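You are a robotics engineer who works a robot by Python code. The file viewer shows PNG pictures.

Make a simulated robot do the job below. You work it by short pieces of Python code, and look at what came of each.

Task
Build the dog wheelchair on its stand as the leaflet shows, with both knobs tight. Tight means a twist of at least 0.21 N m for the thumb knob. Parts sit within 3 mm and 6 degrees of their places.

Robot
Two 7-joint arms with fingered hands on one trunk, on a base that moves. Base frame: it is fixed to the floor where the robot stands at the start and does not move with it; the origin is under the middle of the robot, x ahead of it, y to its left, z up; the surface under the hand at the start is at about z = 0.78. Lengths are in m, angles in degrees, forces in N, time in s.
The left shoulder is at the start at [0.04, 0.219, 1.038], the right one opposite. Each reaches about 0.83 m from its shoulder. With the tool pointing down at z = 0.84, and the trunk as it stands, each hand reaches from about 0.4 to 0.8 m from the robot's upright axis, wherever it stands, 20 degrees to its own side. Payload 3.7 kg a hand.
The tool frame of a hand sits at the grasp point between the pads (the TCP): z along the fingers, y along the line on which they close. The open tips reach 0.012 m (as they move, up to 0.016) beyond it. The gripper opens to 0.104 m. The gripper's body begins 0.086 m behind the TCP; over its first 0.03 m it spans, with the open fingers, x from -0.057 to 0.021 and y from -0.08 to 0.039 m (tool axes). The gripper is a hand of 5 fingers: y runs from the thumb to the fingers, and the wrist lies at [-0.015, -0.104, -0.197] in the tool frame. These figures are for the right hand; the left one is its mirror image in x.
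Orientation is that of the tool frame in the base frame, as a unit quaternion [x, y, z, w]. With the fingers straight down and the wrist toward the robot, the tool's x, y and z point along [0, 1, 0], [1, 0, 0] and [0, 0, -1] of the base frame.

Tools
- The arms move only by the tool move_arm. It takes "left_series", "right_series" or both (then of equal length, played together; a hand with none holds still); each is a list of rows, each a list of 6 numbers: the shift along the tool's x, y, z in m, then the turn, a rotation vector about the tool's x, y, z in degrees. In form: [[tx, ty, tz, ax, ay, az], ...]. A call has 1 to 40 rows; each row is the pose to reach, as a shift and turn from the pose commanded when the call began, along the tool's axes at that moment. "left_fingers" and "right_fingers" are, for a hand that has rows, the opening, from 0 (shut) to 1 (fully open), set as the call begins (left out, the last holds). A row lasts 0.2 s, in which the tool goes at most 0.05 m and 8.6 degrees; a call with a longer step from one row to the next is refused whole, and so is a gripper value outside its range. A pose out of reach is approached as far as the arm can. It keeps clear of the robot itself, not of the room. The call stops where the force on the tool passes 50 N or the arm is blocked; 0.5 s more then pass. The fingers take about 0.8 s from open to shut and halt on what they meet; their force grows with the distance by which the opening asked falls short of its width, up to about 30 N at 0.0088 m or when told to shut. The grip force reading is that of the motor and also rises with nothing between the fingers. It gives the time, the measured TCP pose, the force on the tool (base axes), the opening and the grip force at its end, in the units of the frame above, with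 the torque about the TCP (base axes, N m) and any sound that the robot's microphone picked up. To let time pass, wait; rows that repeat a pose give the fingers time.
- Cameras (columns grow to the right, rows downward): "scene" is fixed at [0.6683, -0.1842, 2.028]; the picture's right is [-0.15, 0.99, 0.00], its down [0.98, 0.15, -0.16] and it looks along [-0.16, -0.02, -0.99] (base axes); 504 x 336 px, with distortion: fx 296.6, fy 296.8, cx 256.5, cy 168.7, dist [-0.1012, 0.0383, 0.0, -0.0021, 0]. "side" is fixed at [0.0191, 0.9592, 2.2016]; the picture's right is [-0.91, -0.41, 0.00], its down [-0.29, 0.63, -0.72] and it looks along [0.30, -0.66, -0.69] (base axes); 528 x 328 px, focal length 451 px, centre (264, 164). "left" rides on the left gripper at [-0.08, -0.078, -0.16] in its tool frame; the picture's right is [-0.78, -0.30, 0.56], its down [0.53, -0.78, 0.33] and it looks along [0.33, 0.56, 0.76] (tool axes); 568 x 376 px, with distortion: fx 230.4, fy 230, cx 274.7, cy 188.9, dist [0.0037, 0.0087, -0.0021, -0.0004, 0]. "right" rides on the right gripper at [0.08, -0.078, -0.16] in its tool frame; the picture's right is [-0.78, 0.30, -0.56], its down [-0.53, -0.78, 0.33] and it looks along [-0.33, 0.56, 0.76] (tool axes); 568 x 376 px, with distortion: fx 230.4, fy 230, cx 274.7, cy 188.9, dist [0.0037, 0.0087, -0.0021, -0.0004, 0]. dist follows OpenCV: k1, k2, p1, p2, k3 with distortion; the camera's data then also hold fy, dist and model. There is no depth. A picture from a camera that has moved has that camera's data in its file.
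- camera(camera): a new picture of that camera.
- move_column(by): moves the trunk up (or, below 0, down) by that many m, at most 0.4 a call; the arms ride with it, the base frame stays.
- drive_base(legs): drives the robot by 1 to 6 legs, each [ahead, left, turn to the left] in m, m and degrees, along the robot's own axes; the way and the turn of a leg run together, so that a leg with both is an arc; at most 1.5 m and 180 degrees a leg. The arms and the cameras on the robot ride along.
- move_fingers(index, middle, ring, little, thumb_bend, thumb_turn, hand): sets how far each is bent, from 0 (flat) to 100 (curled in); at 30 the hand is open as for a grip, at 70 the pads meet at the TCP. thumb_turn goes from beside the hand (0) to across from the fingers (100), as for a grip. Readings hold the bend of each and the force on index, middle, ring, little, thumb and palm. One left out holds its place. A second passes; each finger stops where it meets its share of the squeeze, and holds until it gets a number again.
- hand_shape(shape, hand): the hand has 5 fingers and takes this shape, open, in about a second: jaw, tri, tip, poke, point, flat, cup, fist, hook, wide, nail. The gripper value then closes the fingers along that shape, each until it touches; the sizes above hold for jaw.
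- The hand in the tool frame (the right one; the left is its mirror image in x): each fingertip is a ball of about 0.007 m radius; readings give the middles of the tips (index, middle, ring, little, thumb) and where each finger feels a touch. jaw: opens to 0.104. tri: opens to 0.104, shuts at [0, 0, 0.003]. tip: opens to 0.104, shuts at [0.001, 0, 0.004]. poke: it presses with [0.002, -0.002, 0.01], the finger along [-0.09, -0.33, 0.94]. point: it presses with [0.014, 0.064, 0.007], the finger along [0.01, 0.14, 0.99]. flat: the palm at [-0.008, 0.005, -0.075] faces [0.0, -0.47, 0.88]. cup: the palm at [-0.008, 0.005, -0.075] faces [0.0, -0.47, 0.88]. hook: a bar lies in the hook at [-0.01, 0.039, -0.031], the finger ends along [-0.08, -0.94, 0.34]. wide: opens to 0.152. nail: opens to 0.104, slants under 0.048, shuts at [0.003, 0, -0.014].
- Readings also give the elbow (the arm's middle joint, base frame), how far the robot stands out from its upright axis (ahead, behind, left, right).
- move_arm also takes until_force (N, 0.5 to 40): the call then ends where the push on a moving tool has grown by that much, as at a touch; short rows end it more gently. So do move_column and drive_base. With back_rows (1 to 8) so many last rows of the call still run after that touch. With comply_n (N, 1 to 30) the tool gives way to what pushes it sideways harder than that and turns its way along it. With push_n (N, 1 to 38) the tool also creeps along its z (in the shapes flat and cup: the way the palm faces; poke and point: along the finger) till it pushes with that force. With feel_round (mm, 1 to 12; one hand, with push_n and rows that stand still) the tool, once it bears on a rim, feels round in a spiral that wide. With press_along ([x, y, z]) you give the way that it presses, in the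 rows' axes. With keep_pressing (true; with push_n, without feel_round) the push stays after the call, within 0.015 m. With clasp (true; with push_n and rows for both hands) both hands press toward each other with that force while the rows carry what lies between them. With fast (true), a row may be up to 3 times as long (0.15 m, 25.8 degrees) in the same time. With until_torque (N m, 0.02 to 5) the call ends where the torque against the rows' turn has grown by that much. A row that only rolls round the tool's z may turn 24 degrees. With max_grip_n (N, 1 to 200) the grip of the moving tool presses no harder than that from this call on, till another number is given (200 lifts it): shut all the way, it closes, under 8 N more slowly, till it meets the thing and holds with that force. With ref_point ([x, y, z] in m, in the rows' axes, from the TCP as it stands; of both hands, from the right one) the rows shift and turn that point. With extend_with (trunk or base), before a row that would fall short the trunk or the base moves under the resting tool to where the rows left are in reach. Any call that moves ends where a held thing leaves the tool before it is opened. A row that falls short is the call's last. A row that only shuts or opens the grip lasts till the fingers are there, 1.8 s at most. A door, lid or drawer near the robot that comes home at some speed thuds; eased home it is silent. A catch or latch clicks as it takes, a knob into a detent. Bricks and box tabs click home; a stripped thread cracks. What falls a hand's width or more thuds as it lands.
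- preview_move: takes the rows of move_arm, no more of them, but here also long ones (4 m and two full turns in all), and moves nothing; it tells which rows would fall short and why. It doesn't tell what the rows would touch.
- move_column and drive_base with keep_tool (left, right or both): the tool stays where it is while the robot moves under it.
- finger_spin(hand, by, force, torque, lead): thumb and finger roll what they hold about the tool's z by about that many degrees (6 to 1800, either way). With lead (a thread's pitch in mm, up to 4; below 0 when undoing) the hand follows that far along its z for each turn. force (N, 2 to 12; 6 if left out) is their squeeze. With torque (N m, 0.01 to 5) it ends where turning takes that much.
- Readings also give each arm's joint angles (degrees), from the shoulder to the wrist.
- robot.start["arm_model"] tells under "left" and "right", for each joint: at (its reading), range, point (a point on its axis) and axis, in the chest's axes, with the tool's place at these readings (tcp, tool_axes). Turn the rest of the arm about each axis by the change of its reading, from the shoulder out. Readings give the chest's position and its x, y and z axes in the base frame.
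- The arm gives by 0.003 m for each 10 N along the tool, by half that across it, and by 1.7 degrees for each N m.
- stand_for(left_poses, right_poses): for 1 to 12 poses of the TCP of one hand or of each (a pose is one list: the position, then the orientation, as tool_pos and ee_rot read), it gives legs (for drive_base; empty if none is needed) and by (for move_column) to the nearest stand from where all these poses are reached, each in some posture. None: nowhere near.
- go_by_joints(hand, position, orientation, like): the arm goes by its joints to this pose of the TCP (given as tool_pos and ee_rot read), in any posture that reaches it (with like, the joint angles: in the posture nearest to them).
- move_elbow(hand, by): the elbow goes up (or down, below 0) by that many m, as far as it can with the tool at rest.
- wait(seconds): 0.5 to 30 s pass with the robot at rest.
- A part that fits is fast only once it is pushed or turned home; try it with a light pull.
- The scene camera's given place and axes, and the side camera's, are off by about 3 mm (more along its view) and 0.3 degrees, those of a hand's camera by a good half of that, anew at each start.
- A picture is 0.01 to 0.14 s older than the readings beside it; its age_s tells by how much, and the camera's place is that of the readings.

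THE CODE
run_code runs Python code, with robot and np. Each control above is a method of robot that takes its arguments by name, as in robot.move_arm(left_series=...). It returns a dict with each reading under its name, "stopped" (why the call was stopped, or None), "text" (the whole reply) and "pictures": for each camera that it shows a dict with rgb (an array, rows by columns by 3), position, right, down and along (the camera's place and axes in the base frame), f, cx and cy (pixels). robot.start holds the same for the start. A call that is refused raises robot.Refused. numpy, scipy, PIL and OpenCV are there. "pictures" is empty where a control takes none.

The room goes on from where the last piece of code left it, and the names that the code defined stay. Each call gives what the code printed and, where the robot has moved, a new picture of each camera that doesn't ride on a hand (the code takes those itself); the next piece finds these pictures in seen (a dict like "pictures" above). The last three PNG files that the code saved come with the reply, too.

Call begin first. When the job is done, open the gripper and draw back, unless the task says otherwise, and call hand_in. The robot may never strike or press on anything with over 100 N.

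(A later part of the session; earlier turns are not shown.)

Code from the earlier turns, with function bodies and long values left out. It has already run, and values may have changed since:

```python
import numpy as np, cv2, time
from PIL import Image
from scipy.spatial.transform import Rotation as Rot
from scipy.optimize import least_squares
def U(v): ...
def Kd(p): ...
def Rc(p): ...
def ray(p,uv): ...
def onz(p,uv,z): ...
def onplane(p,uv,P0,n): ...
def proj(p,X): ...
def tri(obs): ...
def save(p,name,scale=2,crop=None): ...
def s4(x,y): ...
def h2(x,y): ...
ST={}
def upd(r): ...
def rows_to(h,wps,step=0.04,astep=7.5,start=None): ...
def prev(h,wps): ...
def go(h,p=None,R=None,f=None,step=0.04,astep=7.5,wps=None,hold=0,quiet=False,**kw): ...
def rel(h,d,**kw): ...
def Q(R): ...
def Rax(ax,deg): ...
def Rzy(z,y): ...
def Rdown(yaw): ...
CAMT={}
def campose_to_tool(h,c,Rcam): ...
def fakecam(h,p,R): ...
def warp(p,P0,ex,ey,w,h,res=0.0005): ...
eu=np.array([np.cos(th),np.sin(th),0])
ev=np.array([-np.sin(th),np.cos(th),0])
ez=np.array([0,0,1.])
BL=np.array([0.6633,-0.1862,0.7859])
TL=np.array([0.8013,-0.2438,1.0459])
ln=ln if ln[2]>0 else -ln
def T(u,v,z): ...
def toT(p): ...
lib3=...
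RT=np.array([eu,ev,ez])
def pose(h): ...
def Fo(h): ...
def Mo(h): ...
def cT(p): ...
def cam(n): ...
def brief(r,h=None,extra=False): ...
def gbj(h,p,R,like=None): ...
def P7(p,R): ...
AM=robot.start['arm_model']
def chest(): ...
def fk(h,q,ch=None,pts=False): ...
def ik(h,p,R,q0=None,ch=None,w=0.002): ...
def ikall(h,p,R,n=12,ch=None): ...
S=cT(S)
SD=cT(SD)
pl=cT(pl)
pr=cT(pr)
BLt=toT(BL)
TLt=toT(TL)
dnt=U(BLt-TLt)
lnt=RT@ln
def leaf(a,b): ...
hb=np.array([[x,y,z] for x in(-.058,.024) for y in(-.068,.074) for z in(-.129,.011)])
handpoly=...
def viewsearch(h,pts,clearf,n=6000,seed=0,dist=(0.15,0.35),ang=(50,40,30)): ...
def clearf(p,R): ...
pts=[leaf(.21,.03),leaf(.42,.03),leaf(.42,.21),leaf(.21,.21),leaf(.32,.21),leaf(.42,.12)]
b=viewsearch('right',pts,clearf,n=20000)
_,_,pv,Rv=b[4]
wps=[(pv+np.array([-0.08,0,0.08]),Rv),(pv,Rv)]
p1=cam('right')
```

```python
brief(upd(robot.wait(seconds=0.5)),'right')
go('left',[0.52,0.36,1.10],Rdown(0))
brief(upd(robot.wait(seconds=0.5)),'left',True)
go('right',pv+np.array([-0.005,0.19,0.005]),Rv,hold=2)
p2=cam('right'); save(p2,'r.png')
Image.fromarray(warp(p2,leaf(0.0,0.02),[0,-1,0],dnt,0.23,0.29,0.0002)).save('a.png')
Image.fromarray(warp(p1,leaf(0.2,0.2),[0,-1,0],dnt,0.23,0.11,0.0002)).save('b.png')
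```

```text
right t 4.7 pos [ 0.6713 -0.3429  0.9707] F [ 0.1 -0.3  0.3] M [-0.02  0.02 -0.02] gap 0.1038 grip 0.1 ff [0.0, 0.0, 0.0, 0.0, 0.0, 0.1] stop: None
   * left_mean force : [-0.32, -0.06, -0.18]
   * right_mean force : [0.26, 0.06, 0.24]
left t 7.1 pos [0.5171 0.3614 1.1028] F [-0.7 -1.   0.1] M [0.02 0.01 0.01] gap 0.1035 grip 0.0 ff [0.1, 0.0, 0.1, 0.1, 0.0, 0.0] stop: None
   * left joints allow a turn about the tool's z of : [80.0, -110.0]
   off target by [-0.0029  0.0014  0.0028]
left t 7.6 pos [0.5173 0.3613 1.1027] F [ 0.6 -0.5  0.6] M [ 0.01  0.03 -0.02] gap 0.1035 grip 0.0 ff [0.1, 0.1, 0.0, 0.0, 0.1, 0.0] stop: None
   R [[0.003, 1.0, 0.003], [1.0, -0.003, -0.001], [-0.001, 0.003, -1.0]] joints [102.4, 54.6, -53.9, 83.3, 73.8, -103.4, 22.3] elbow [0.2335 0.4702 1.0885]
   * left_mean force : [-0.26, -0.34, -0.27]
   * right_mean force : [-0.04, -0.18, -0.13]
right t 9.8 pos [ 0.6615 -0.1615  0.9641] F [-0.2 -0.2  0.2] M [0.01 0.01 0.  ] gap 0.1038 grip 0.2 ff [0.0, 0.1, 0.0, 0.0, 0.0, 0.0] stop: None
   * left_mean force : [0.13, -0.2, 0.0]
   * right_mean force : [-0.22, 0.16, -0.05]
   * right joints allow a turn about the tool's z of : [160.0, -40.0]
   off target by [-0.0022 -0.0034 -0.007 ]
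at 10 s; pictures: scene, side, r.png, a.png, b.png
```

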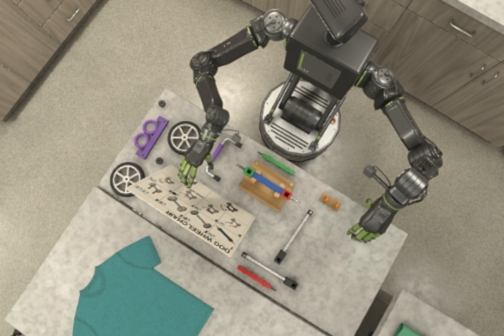

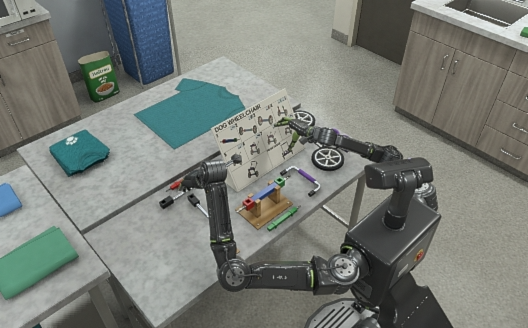

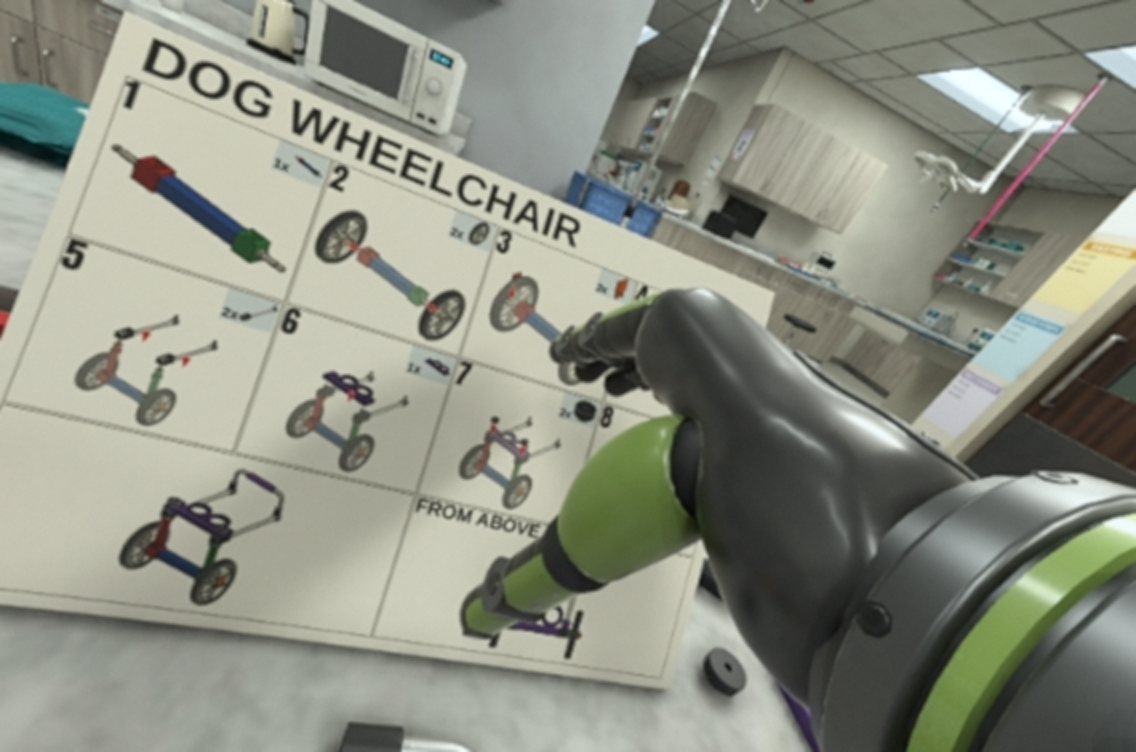

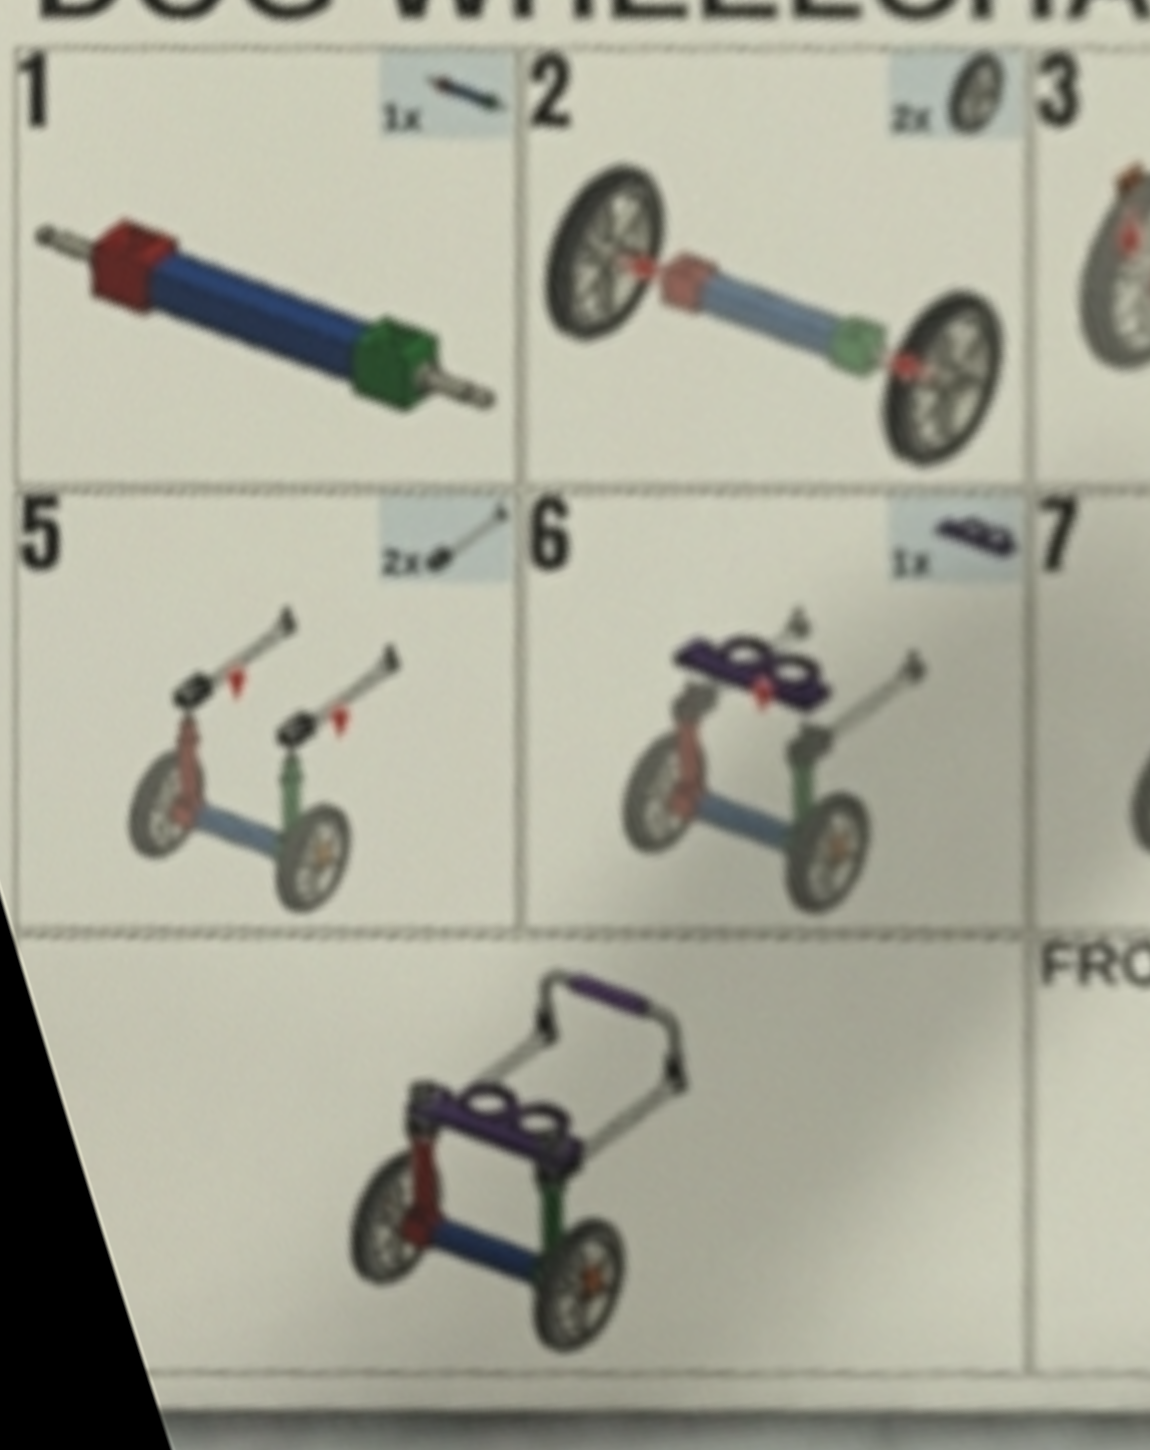

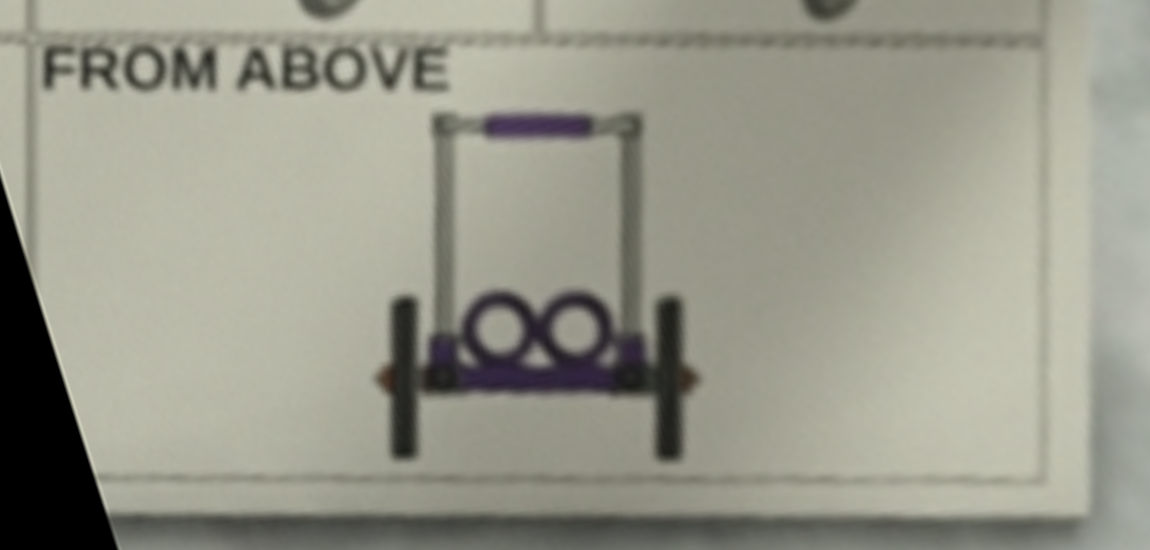

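```python
DB={'left':[pl],'right':[pr,p1,p2]}
def snap(h):
    p=cam(h); DB[h].append(p); return p
def Rt(yaw=0,pit=0,rol=0): return Rax([0,0,1],yaw)@Rax([0,-1,0],pit)@Rax([1,0,0],rol)@Rdown(0)
def lookpose(h,X,R,d,uv=None):
    if uv is None: uv=(190,170) if h=='right' else (360,170)
    dd=U([(uv[0]-274.7)/230.4,(uv[1]-188.9)/230,1])
    c=np.array(X)-R@CAMT[h][1]@dd*d
    return c-R@CAMT[h][0]
go('right',[0.55,-0.25,1.02],Rt(0,0,0),hold=1)
for n,uv in dict(tabc=(302,38),wheel1=(378,230),wheel2=(147,396),knob1=(289,95),knob2=(278,323),saddle=(250,230),yoke=(505,297),clips=(960,487),green=(750,335),red=(665,790),rail1a=(880,528),rail1b=(755,720),rail2a=(617,700),rail2b=(817,822)).items():
    print(n,onz(S,s4(*uv),0.79))
for X in ([0.555,-0.365,0.79],[0.6,-0.5,0.79]):
  for R in (Rt(0,0,0),Rt(0,-15,0),Rt(-20,-15,-10),Rt(-20,-15,10)):
    p=lookpose('right',X,R,0.3); print(p,ik('right',p,R))
```

```text
right t 11.4 pos [ 0.5512 -0.2537  1.0207] F [-0.3 -0.1  0.2] M [-0.02  0.01  0.  ] gap 0.1039 grip 0.0 ff [0.1, 0.0, 0.0, 0.0, 0.1, 0.0] stop: None
   * right joints allow a turn about the tool's z of : [120.0, -20.0]
   off target by [ 0.0012 -0.0037  0.0007]
tabc [ 0.415  -0.5596  0.79  ]
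wheel1 [ 0.556  -0.3602  0.79  ]
wheel2 [ 0.8374 -0.4733  0.79  ]
knob1 [ 0.4784 -0.5331  0.79  ]
knob2 [ 0.6976 -0.3959  0.79  ]
saddle [ 0.6286 -0.4812  0.79  ]
yoke [ 0.547  -0.2019  0.79  ]
clips [0.471  0.3137 0.79  ]
green [0.4466 0.0427 0.79  ]
red [0.8919 0.2083 0.79  ]
rail1a [0.5514 0.2624 0.79  ]
rail1b [0.7854 0.2505 0.79  ]
rail2a [0.8409 0.12   0.79  ]
rail2b [0.84   0.3564 0.79  ]
[ 0.4894 -0.4443  0.8929] (array([  68.138 ,   80.1259,  -54.9026,   99.5773, -102.899 ,   68.6886, -161.11  ]), np.float64(7.439252658117041e-05))
[ 0.5183 -0.4443  0.9064] (array([  83.6665,   64.0529,  -63.4271,   77.8349, -101.7471,   88.1394, -168.8898]), np.float64(0.0002695491396283966))
[ 0.5028 -0.4101  0.9182] (array([  79.4972,   58.5601,  -55.8723,   89.3541, -118.8513,  104.3565, -144.4768]), np.float64(9.821656014838984e-07))
[ 0.4839 -0.4413  0.8916] (array([  69.437 ,   72.7449,  -50.9151,   89.8814, -101.7904,   86.1246, -142.3179]), np.float64(9.169413986566288e-06))
[ 0.5344 -0.5793  0.8929] (array([ 129.6201,   74.4079, -132.9539,   77.1284,  -89.9783,   48.8203, -170.    ]), np.float64(3.8895869208996112))
[ 0.5633 -0.5793  0.9064] (array([ 115.4076,   63.3216, -116.2979,   62.8067,  -89.9741,   64.3323, -170.    ]), np.float64(6.092078802955184))
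[ 0.5478 -0.5451  0.9182] (array([  92.0732,   56.4665,  -70.4887,   54.6457, -115.5135,   88.4958, -170.    ]), np.float64(4.569863838692381e-05))
[ 0.5289 -0.5763  0.8916] (array([  95.9154,   65.5747,  -84.1689,   50.3327,  -89.9733,   76.4932, -170.    ]), np.float64(0.734706157963847))
at 11 s; pictures: scene, side
```

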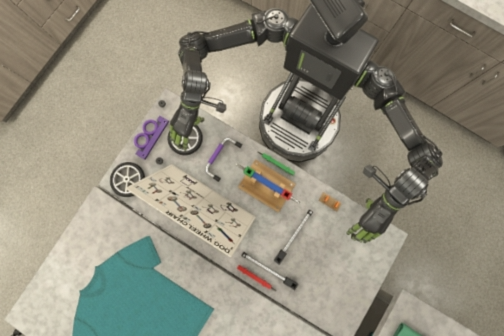

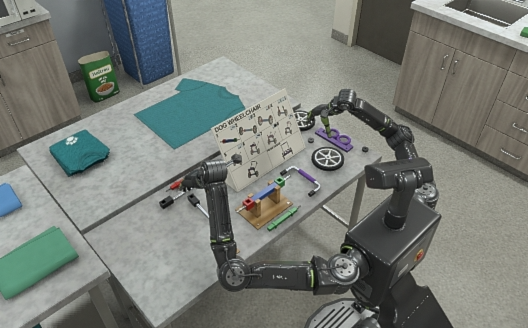

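```python
a=snap('right'); save(a,'a.png')
print(ST['right_joint angles'])
for m,q in ikall('right',[0.5,-0.4,1.1],Rt(0,0,0)): print(round(m),q.round())
R=Rt(-20,-15,0)
go('right',[0.50,-0.41,0.92],R,hold=1); b_=snap('right'); save(b_,'b.png')
go('right',[0.56,-0.53,0.93],Rt(-30,-10,0),hold=1); c_=snap('right'); save(c_,'c.png')
```

```text
[88.0, 44.1, -50.8, 93.5, -116.8, 100.2, -143.1]
22 [-21. 125.  39.  83. 112. -70.  16.]
21 [-19. 126.  36.  83. 114. -68.  15.]
12 [-13. 135.  19.  83. 127. -59.   9.]
10 [ 100.   59.  -51.   83. -106.  103. -162.]
7 [  95.   56.  -41.   83.   69. -108.   16.]
6 [ 108.  -12.   64.   83.  -68. -109.  -63.]
2 [ 104.   -9.   58.   83.  -62. -113.  -61.]
2 [  89.   52.  -30.   83.   62. -113.   14.]
2 [ 104.   -9.   58.   83.  -62. -113.  -61.]
2 [  89.   52.  -30.   83.   62. -113.   14.]
2 [  89.   52.  -30.   83.   62. -113.   14.]
right t 13.5 pos [ 0.4999 -0.4076  0.9207] F [-1.  -0.6  0.4] M [-0.03  0.03  0.02] gap 0.1039 grip 0.1 ff [0.0, 0.1, 0.0, 0.0, 0.0, 0.0] stop: None
   * right joints allow a turn about the tool's z of : [100.0, -30.0]
   off target by [-0.0001  0.0024  0.0007]
right t 15.0 pos [ 0.5574 -0.5283  0.9309] F [-0.3  0.4  0. ] M [-0.01 -0.02 -0.01] gap 0.1039 grip 0.2 ff [0.1, 0.0, 0.0, 0.0, 0.0, 0.0] stop: None
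   * right joints allow a turn about the tool's z of : [70.0, -10.0]
   off target by [-0.0026  0.0017  0.0009]
at 15 s; pictures: scene, side, a.png, b.png, c.png
```

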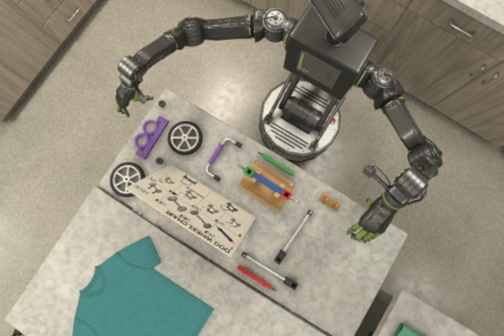

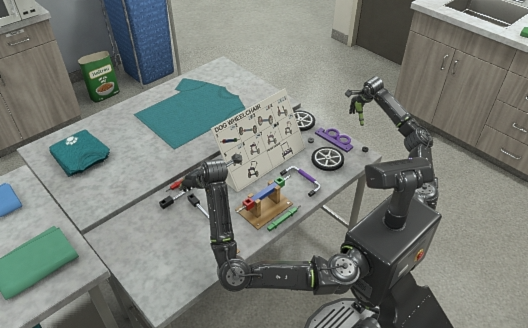

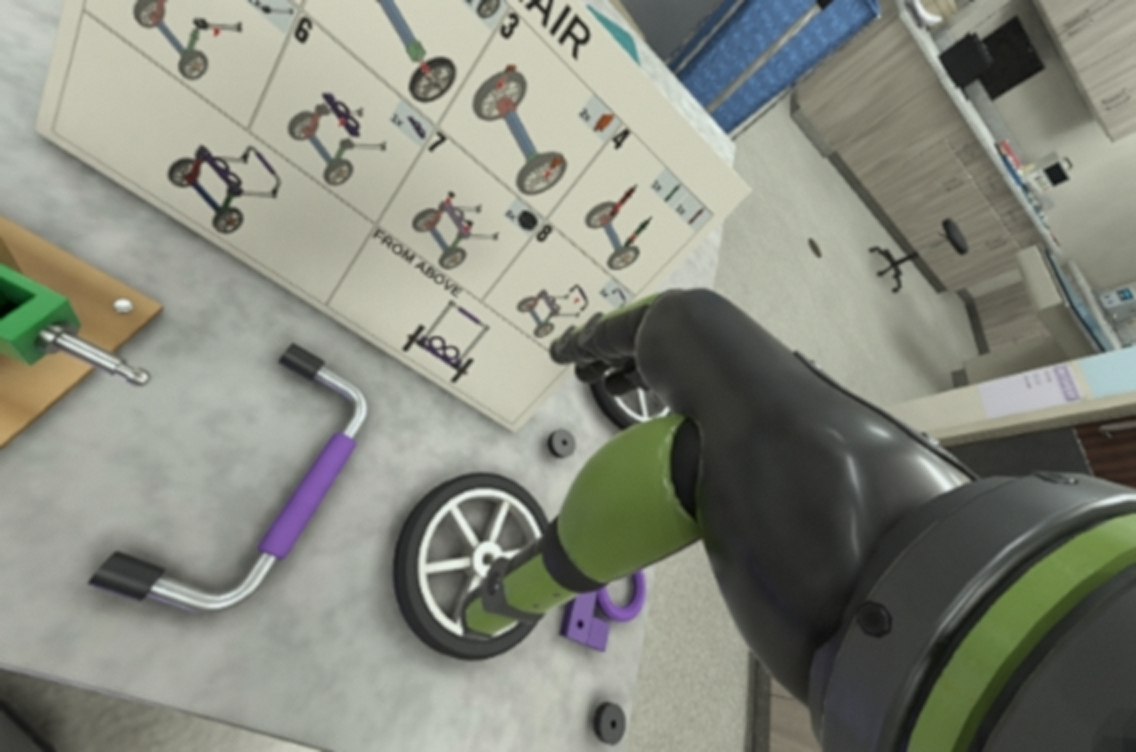

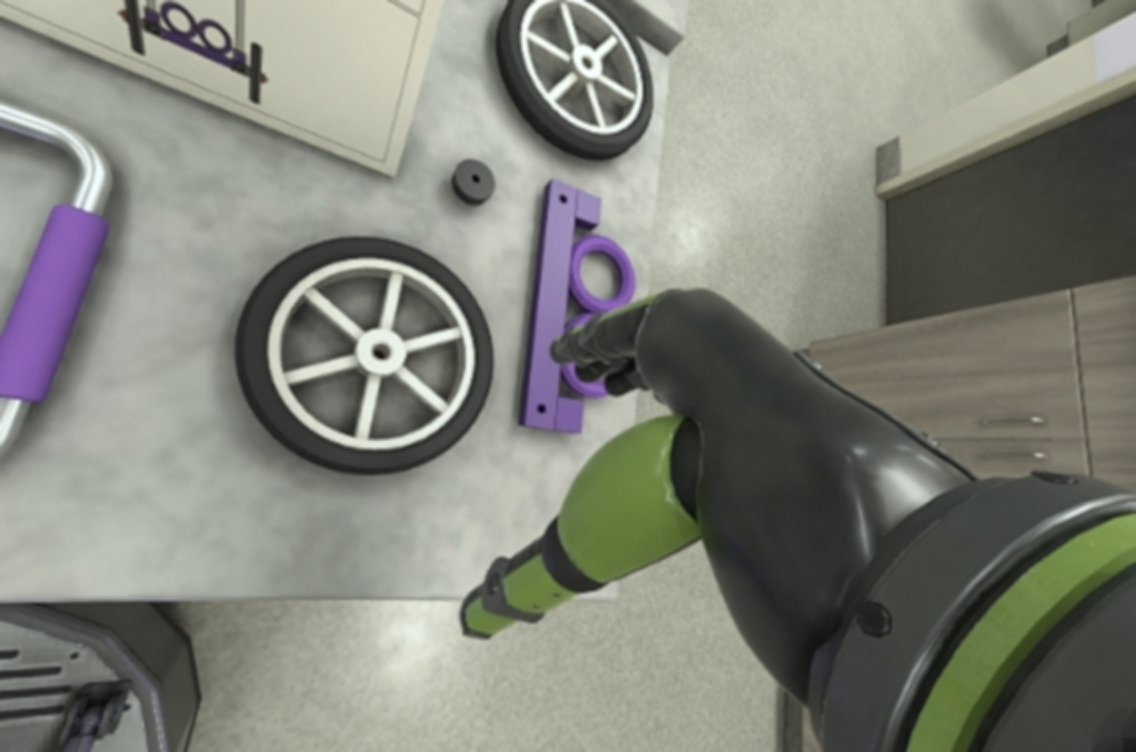

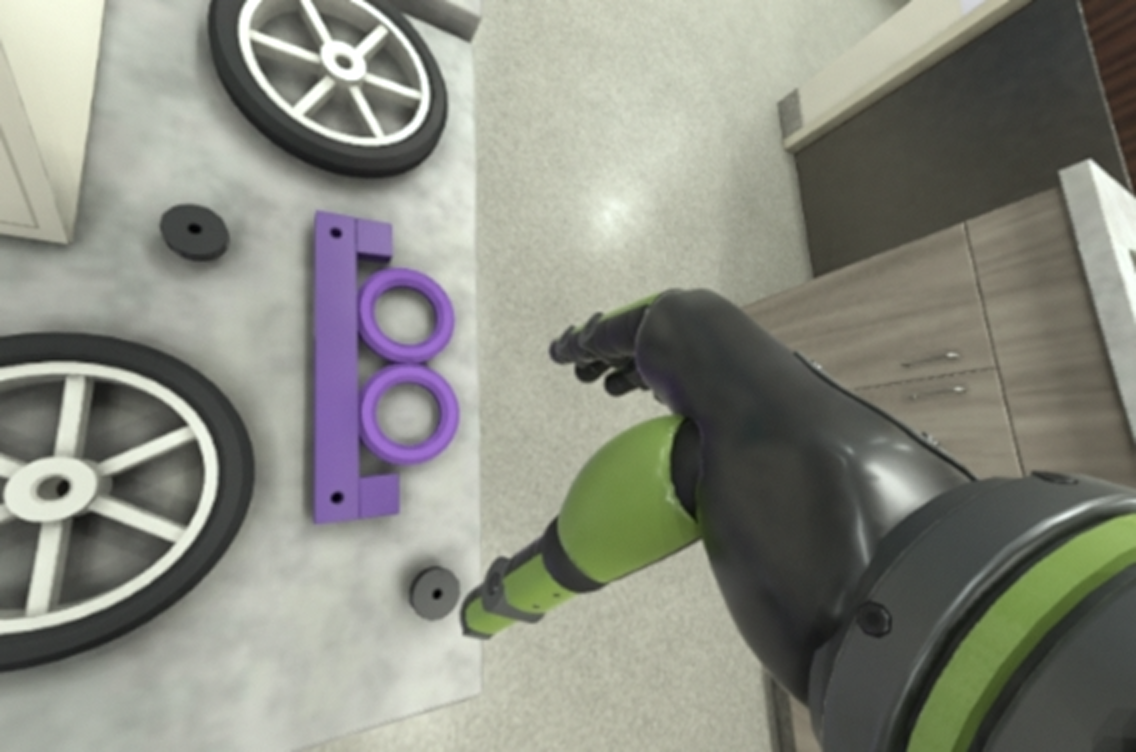

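```python
go('right',[0.50,-0.45,0.98],Rt(-20,-5,0),quiet=True)
R=Rt(20,-15,0)
p=lookpose('left',[0.471,0.314,0.80],R,0.25); print(p, ik('left',p,R))
p[2]=max(p[2],0.88)
go('left',p,R,hold=1); l1=snap('left'); save(l1,'a.png')
R=Rt(20,0,0)
go('left',[0.70,0.38,0.92],R,hold=1); l2=snap('left'); save(l2,'b.png')
go('left',[0.52,0.24,0.97],Rt(10,-10,0),hold=1); l3=snap('left'); save(l3,'c.png')
```

```text
[0.421  0.3791 0.8684] (array([ 78.969 ,  77.6723, -67.5833, 113.2801,  74.4625, -88.8491,  53.787 ]), np.float64(1.0999243512183326e-05))
left t 18.4 pos [0.4284 0.3774 0.8761] F [-1.1  0.9 -0.4] M [-0.01 -0.01  0.02] gap 0.1035 grip 0.1 ff [0.0, 0.0, 0.0, 0.0, 0.0, 0.0] stop: None
   * left joints allow a turn about the tool's z of : [130.0, -130.0]
   off target by [ 0.0073 -0.0017 -0.0039]
left t 20.5 pos [0.697  0.3764 0.9228] F [0.1 0.1 0.6] M [ 0.01 -0.01 -0.03] gap 0.1035 grip 0.1 ff [0.0, 0.0, 0.1, 0.0, 0.0, 0.1] stop: None
   * left joints allow a turn about the tool's z of : [40.0, -40.0]
   off target by [-0.003  -0.0036  0.0028]
left t 22.2 pos [0.5228 0.2404 0.9674] F [-0.2  0.5 -0.2] M [-0.01 -0.    0.04] gap 0.1035 grip 0.1 ff [0.1, 0.1, 0.1, 0.1, 0.0, 0.1] stop: None
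   * left joints allow a turn about the tool's z of : [110.0, -100.0]
   off target by [ 0.0028  0.0004 -0.0026]
at 22 s; pictures: scene, side, a.png, b.png, c.png
```

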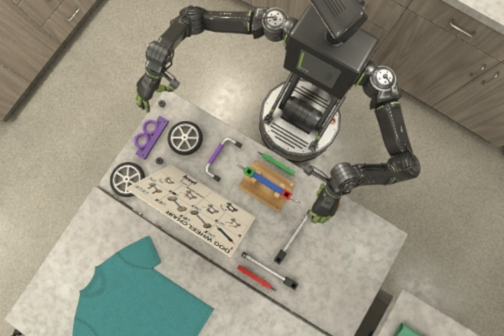

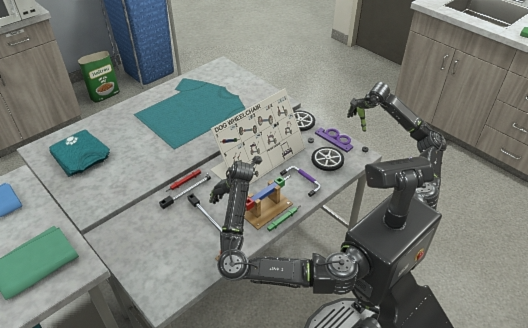

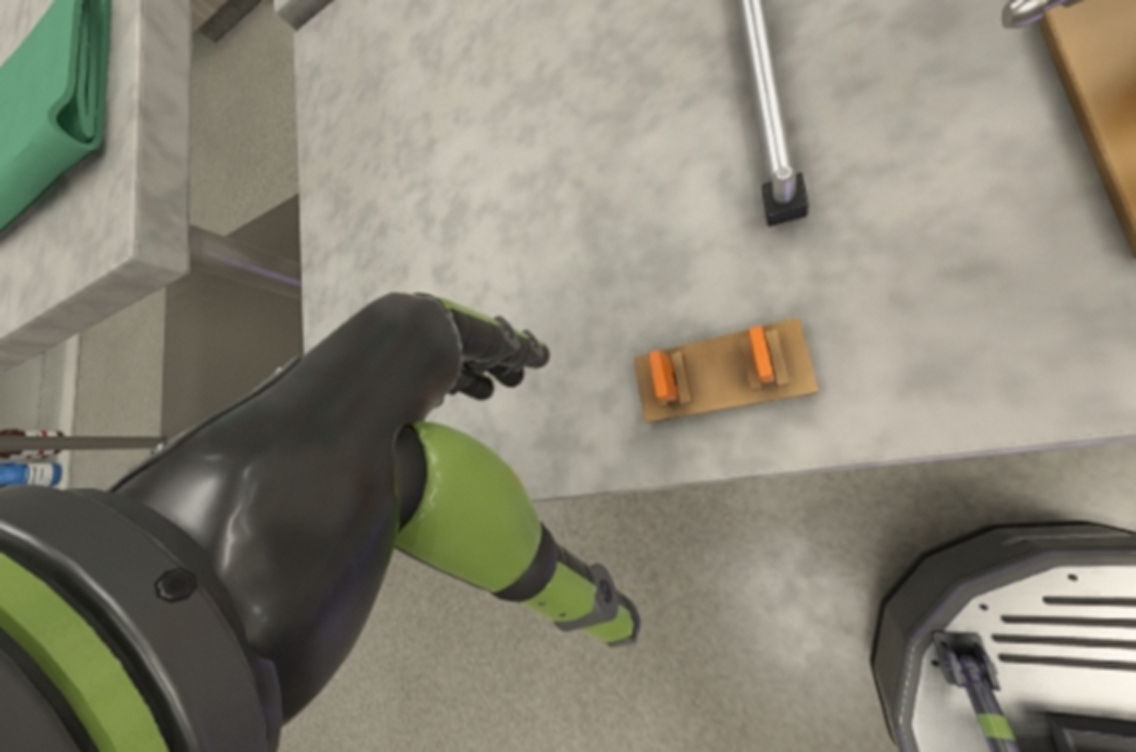

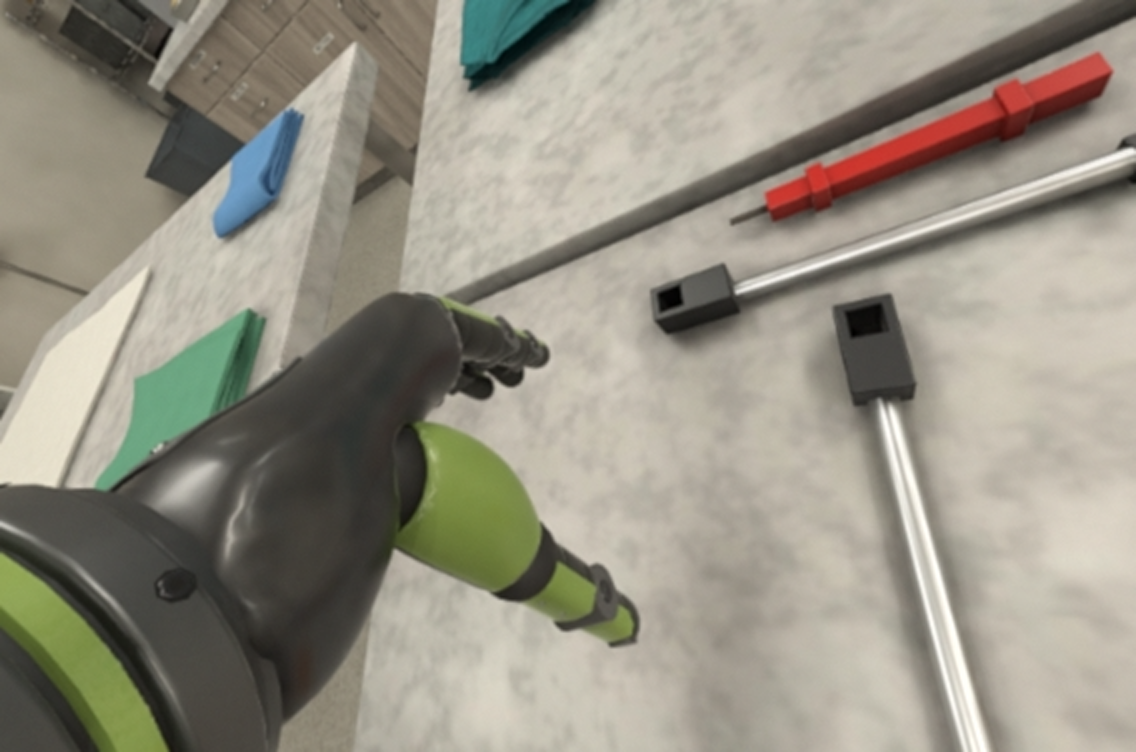

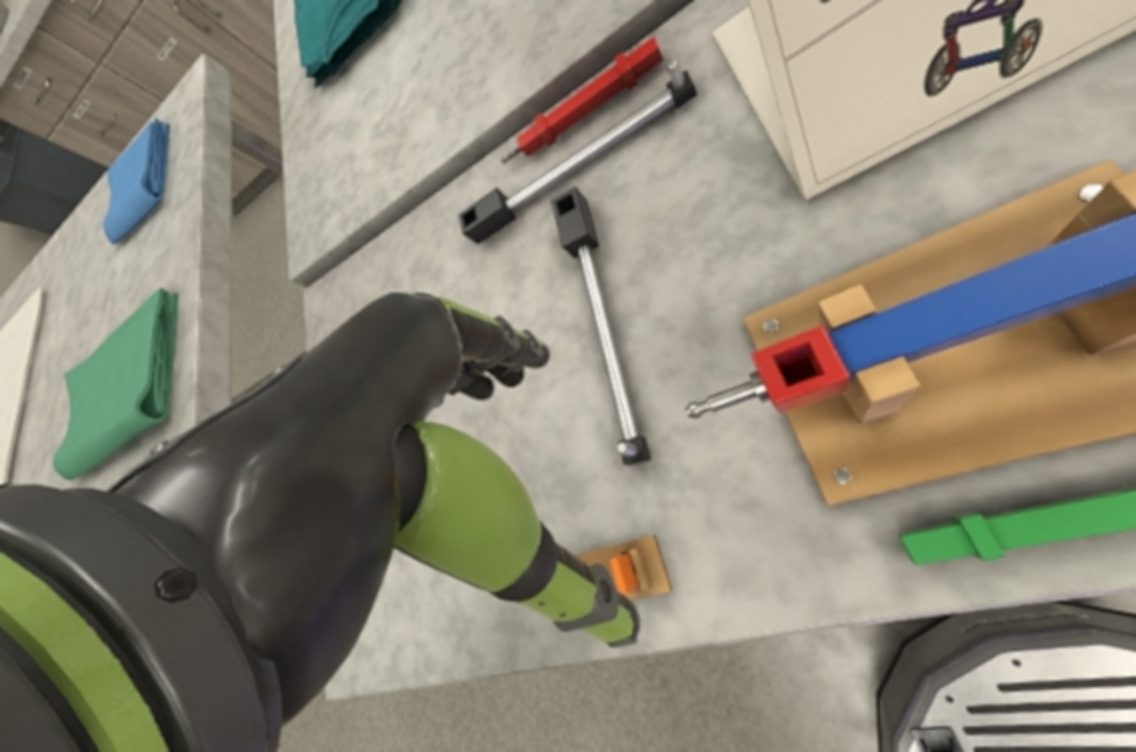

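```python
RLw=Rzy([0,-1,0],[1,0,0])
R=Rt(0,0,-55)
print(R[:,2])
wps=[([0.5,0.38,0.97],Rt(10,0,-30)),([0.50,0.39,0.88],R)]
prev('left',wps)
go('left',wps=wps,hold=1); l4=snap('left'); save(l4,'a.png')
print(ST['left_joint angles'],RT@ST['left_elbow'])
uv=proj(l4,[0.471,0.314,0.80])[0].astype(int); print(uv)
save(l4,'b.png',8,(max(0,uv[0]-70),uv[1]-50,uv[0]+70,uv[1]+50))
```

```text
[ 0.     -0.8192 -0.5736]
every row is in reach
left fingertips at the last pose, as now bent (base frame): [[0.662, 0.143, 0.884], [0.666, 0.151, 0.87], [0.672, 0.162, 0.858], [0.679, 0.186, 0.857], [0.556, 0.192, 0.88]]
left t 24.7 pos [0.4996 0.3923 0.8823] F [ 0.8 -0.3 -0.3] M [ 0.02 -0.03 -0.01] gap 0.1035 grip 0.1 ff [0.0, 0.0, 0.0, 0.1, 0.0, 0.1] stop: None
   * left joints allow a turn about the tool's z of : [70.0, -120.0]
   off target by [-0.0004  0.0023  0.0023]
[45.8, 79.1, -46.5, 78.9, 140.2, -54.7, -4.0] [0.1017 0.5276 0.9948]
[323 280]
at 25 s; pictures: scene, side, a.png, b.png
```

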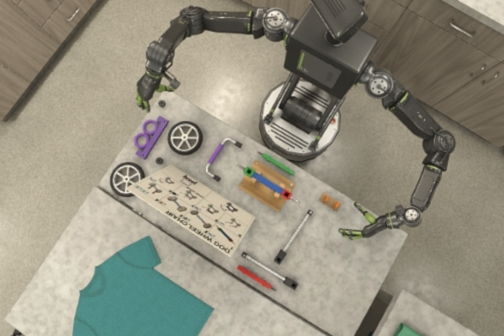

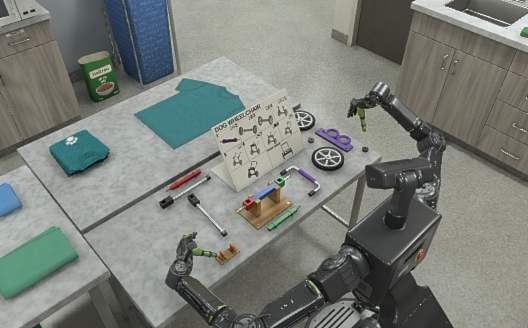

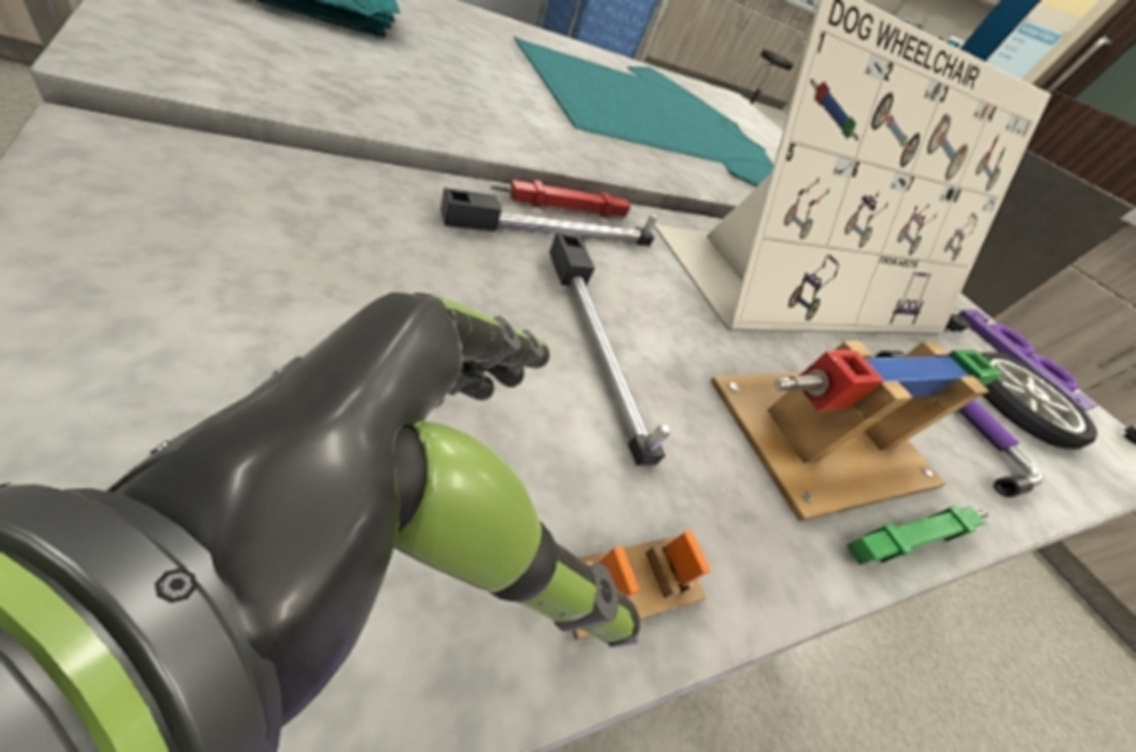

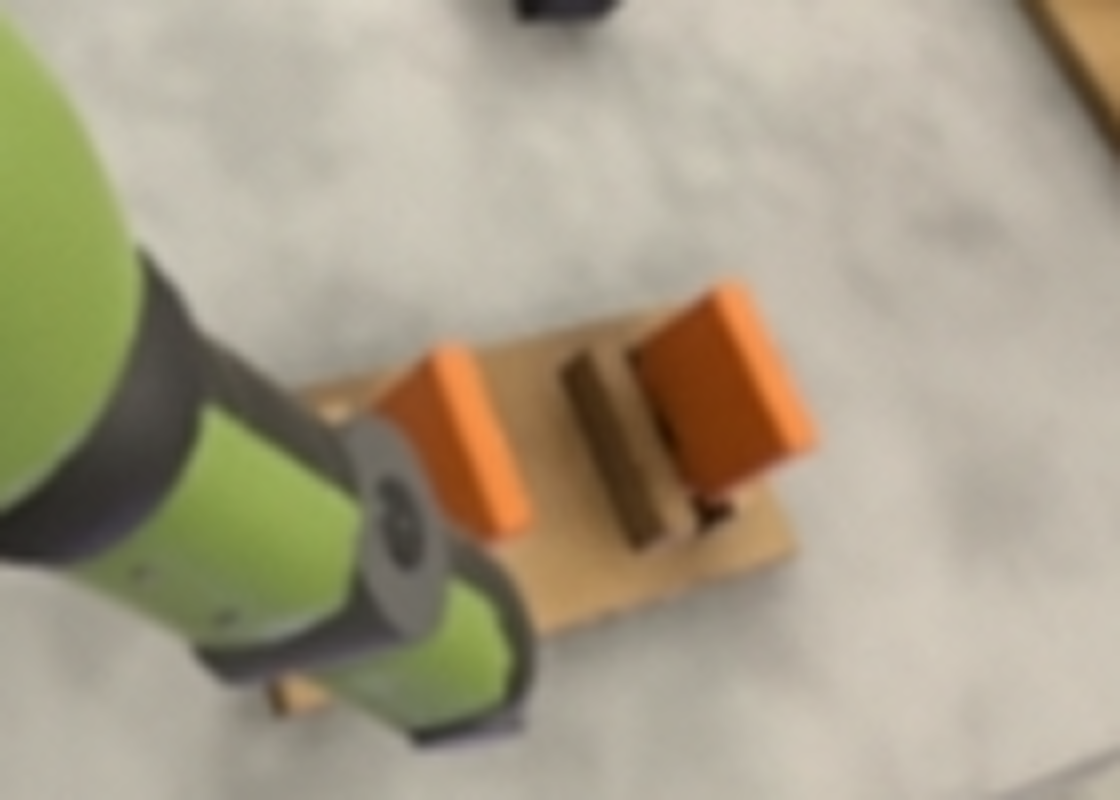

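```python
views=[([0.47,0.33,0.90],Rt(0,0,-80)),([0.52,0.33,0.93],Rt(-25,10,-40)),([0.50,0.22,0.96],Rt(-30,0,-10)),([0.50,0.22,0.96],Rt(40,-10,0)),([0.53,0.10,0.97],Rt(20,-10,0)),([0.50,0.20,0.97],Rt(10,20,0))]
LV=[]
for p,R in views:
    go('left',p,R,hold=2,quiet=True); print(pose('left')[0],ST['stopped'],ST['left_joint angles']); LV.append(snap('left'))
go('left',[0.48,0.38,1.02],Rt(0,0,-20),quiet=True)
def mosaic(ps,name,cols=2,scale=1.5):
    ims=[p['rgb'] if isinstance(p,dict) else p for p in ps]
    while len(ims)%cols: ims.append(np.zeros_like(ims[0]))
    save(np.vstack([np.hstack(ims[i:i+cols]) for i in range(0,len(ims),cols)]),name,scale)
mosaic(LV,'a.png',2,1.3)
```

```text
[0.4696 0.3297 0.8969] None [13.0, 77.7, -22.1, 89.5, 165.1, -47.8, -10.6]
[0.5189 0.3313 0.9312] None [55.9, 61.1, -32.0, 73.2, 117.0, -78.0, -11.2]
[0.4994 0.2184 0.9625] None [73.8, 53.6, -44.9, 101.0, 86.1, -84.7, 16.2]
[0.501  0.2203 0.9595] None [97.6, 42.6, -74.7, 100.7, 71.1, -111.4, 90.5]
[0.5293 0.1003 0.9712] None [106.3, 26.7, -85.4, 89.8, 77.6, -98.1, 80.7]
[0.5004 0.1996 0.9676] None [105.9, 53.9, -90.5, 127.8, 48.5, -87.3, 83.5]
at 38 s; pictures: scene, side, a.png
```

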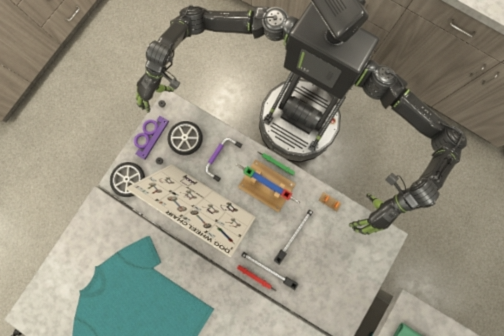

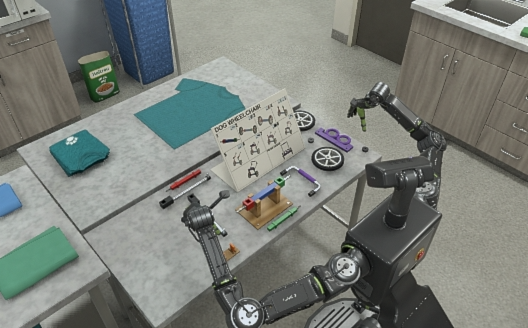

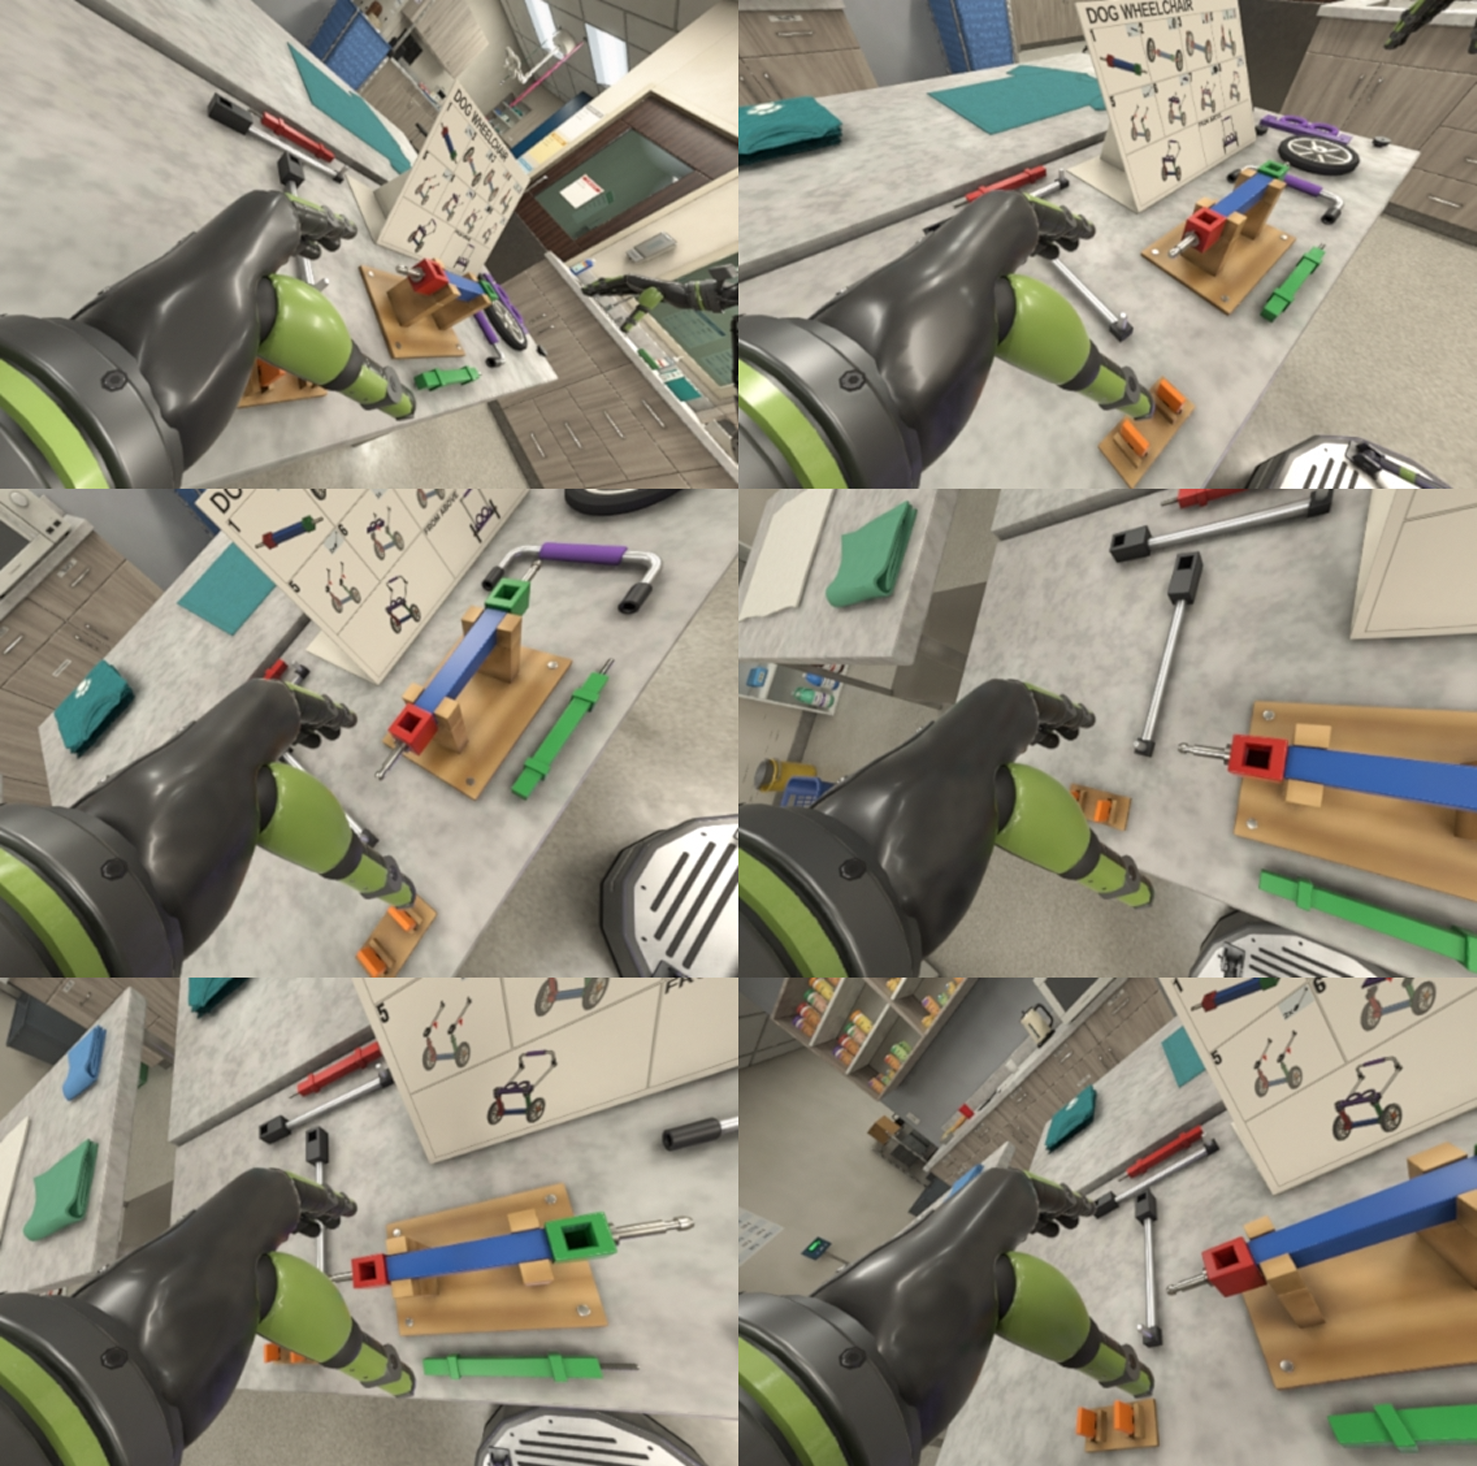

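```python
views=[([0.50,-0.30,0.93],Rt(-10,0,30)),([0.48,-0.22,0.91],Rt(0,0,75)),([0.52,-0.22,0.93],Rt(20,10,45)),([0.50,-0.12,0.96],Rt(20,0,15)),([0.50,-0.12,0.96],Rt(-35,-10,0)),([0.53,0.0,0.97],Rt(-15,-5,5)),([0.50,-0.10,0.97],Rt(-10,20,0))]
RV=[]
for p,R in views:
    rr=robot.preview_move(right_series=rows_to('right',[(p,R)]))
    if 'every row' not in rr['text']: print('skip',rr['text']); continue
    go('right',p,R,hold=2,quiet=True); print(pose('right')[0],ST['stopped'],ST['right_joint angles']); RV.append(snap('right'))
go('right',[0.48,-0.32,1.02],Rt(-10,0,10),quiet=True)
mosaic(RV,'a.png',2,1.2)
```

```text
[ 0.499  -0.3005  0.9306] None [55.8, 73.5, -38.6, 110.0, -99.1, 64.6, -127.7]
[ 0.4806 -0.2207  0.9094] None [22.7, 70.3, -26.3, 105.6, -45.7, 32.5, -164.0]
[ 0.5195 -0.2207  0.9306] None [52.4, 59.5, -36.6, 92.5, -68.5, 59.2, -171.0]
[ 0.4973 -0.12    0.9612] None [79.4, 44.4, -54.7, 106.7, -102.9, 81.3, -137.8]
[ 0.5013 -0.1181  0.9584] None [102.2, 28.3, -80.8, 96.3, -104.8, 109.1, -82.1]
[ 0.5275 -0.0011  0.9703] None [106.1, 15.5, -86.2, 88.4, -106.6, 92.4, -91.9]
[ 0.5024 -0.1022  0.9707] None [109.8, 33.6, -94.6, 121.1, -128.9, 93.9, -83.9]
at 52 s; pictures: scene, side, a.png
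```

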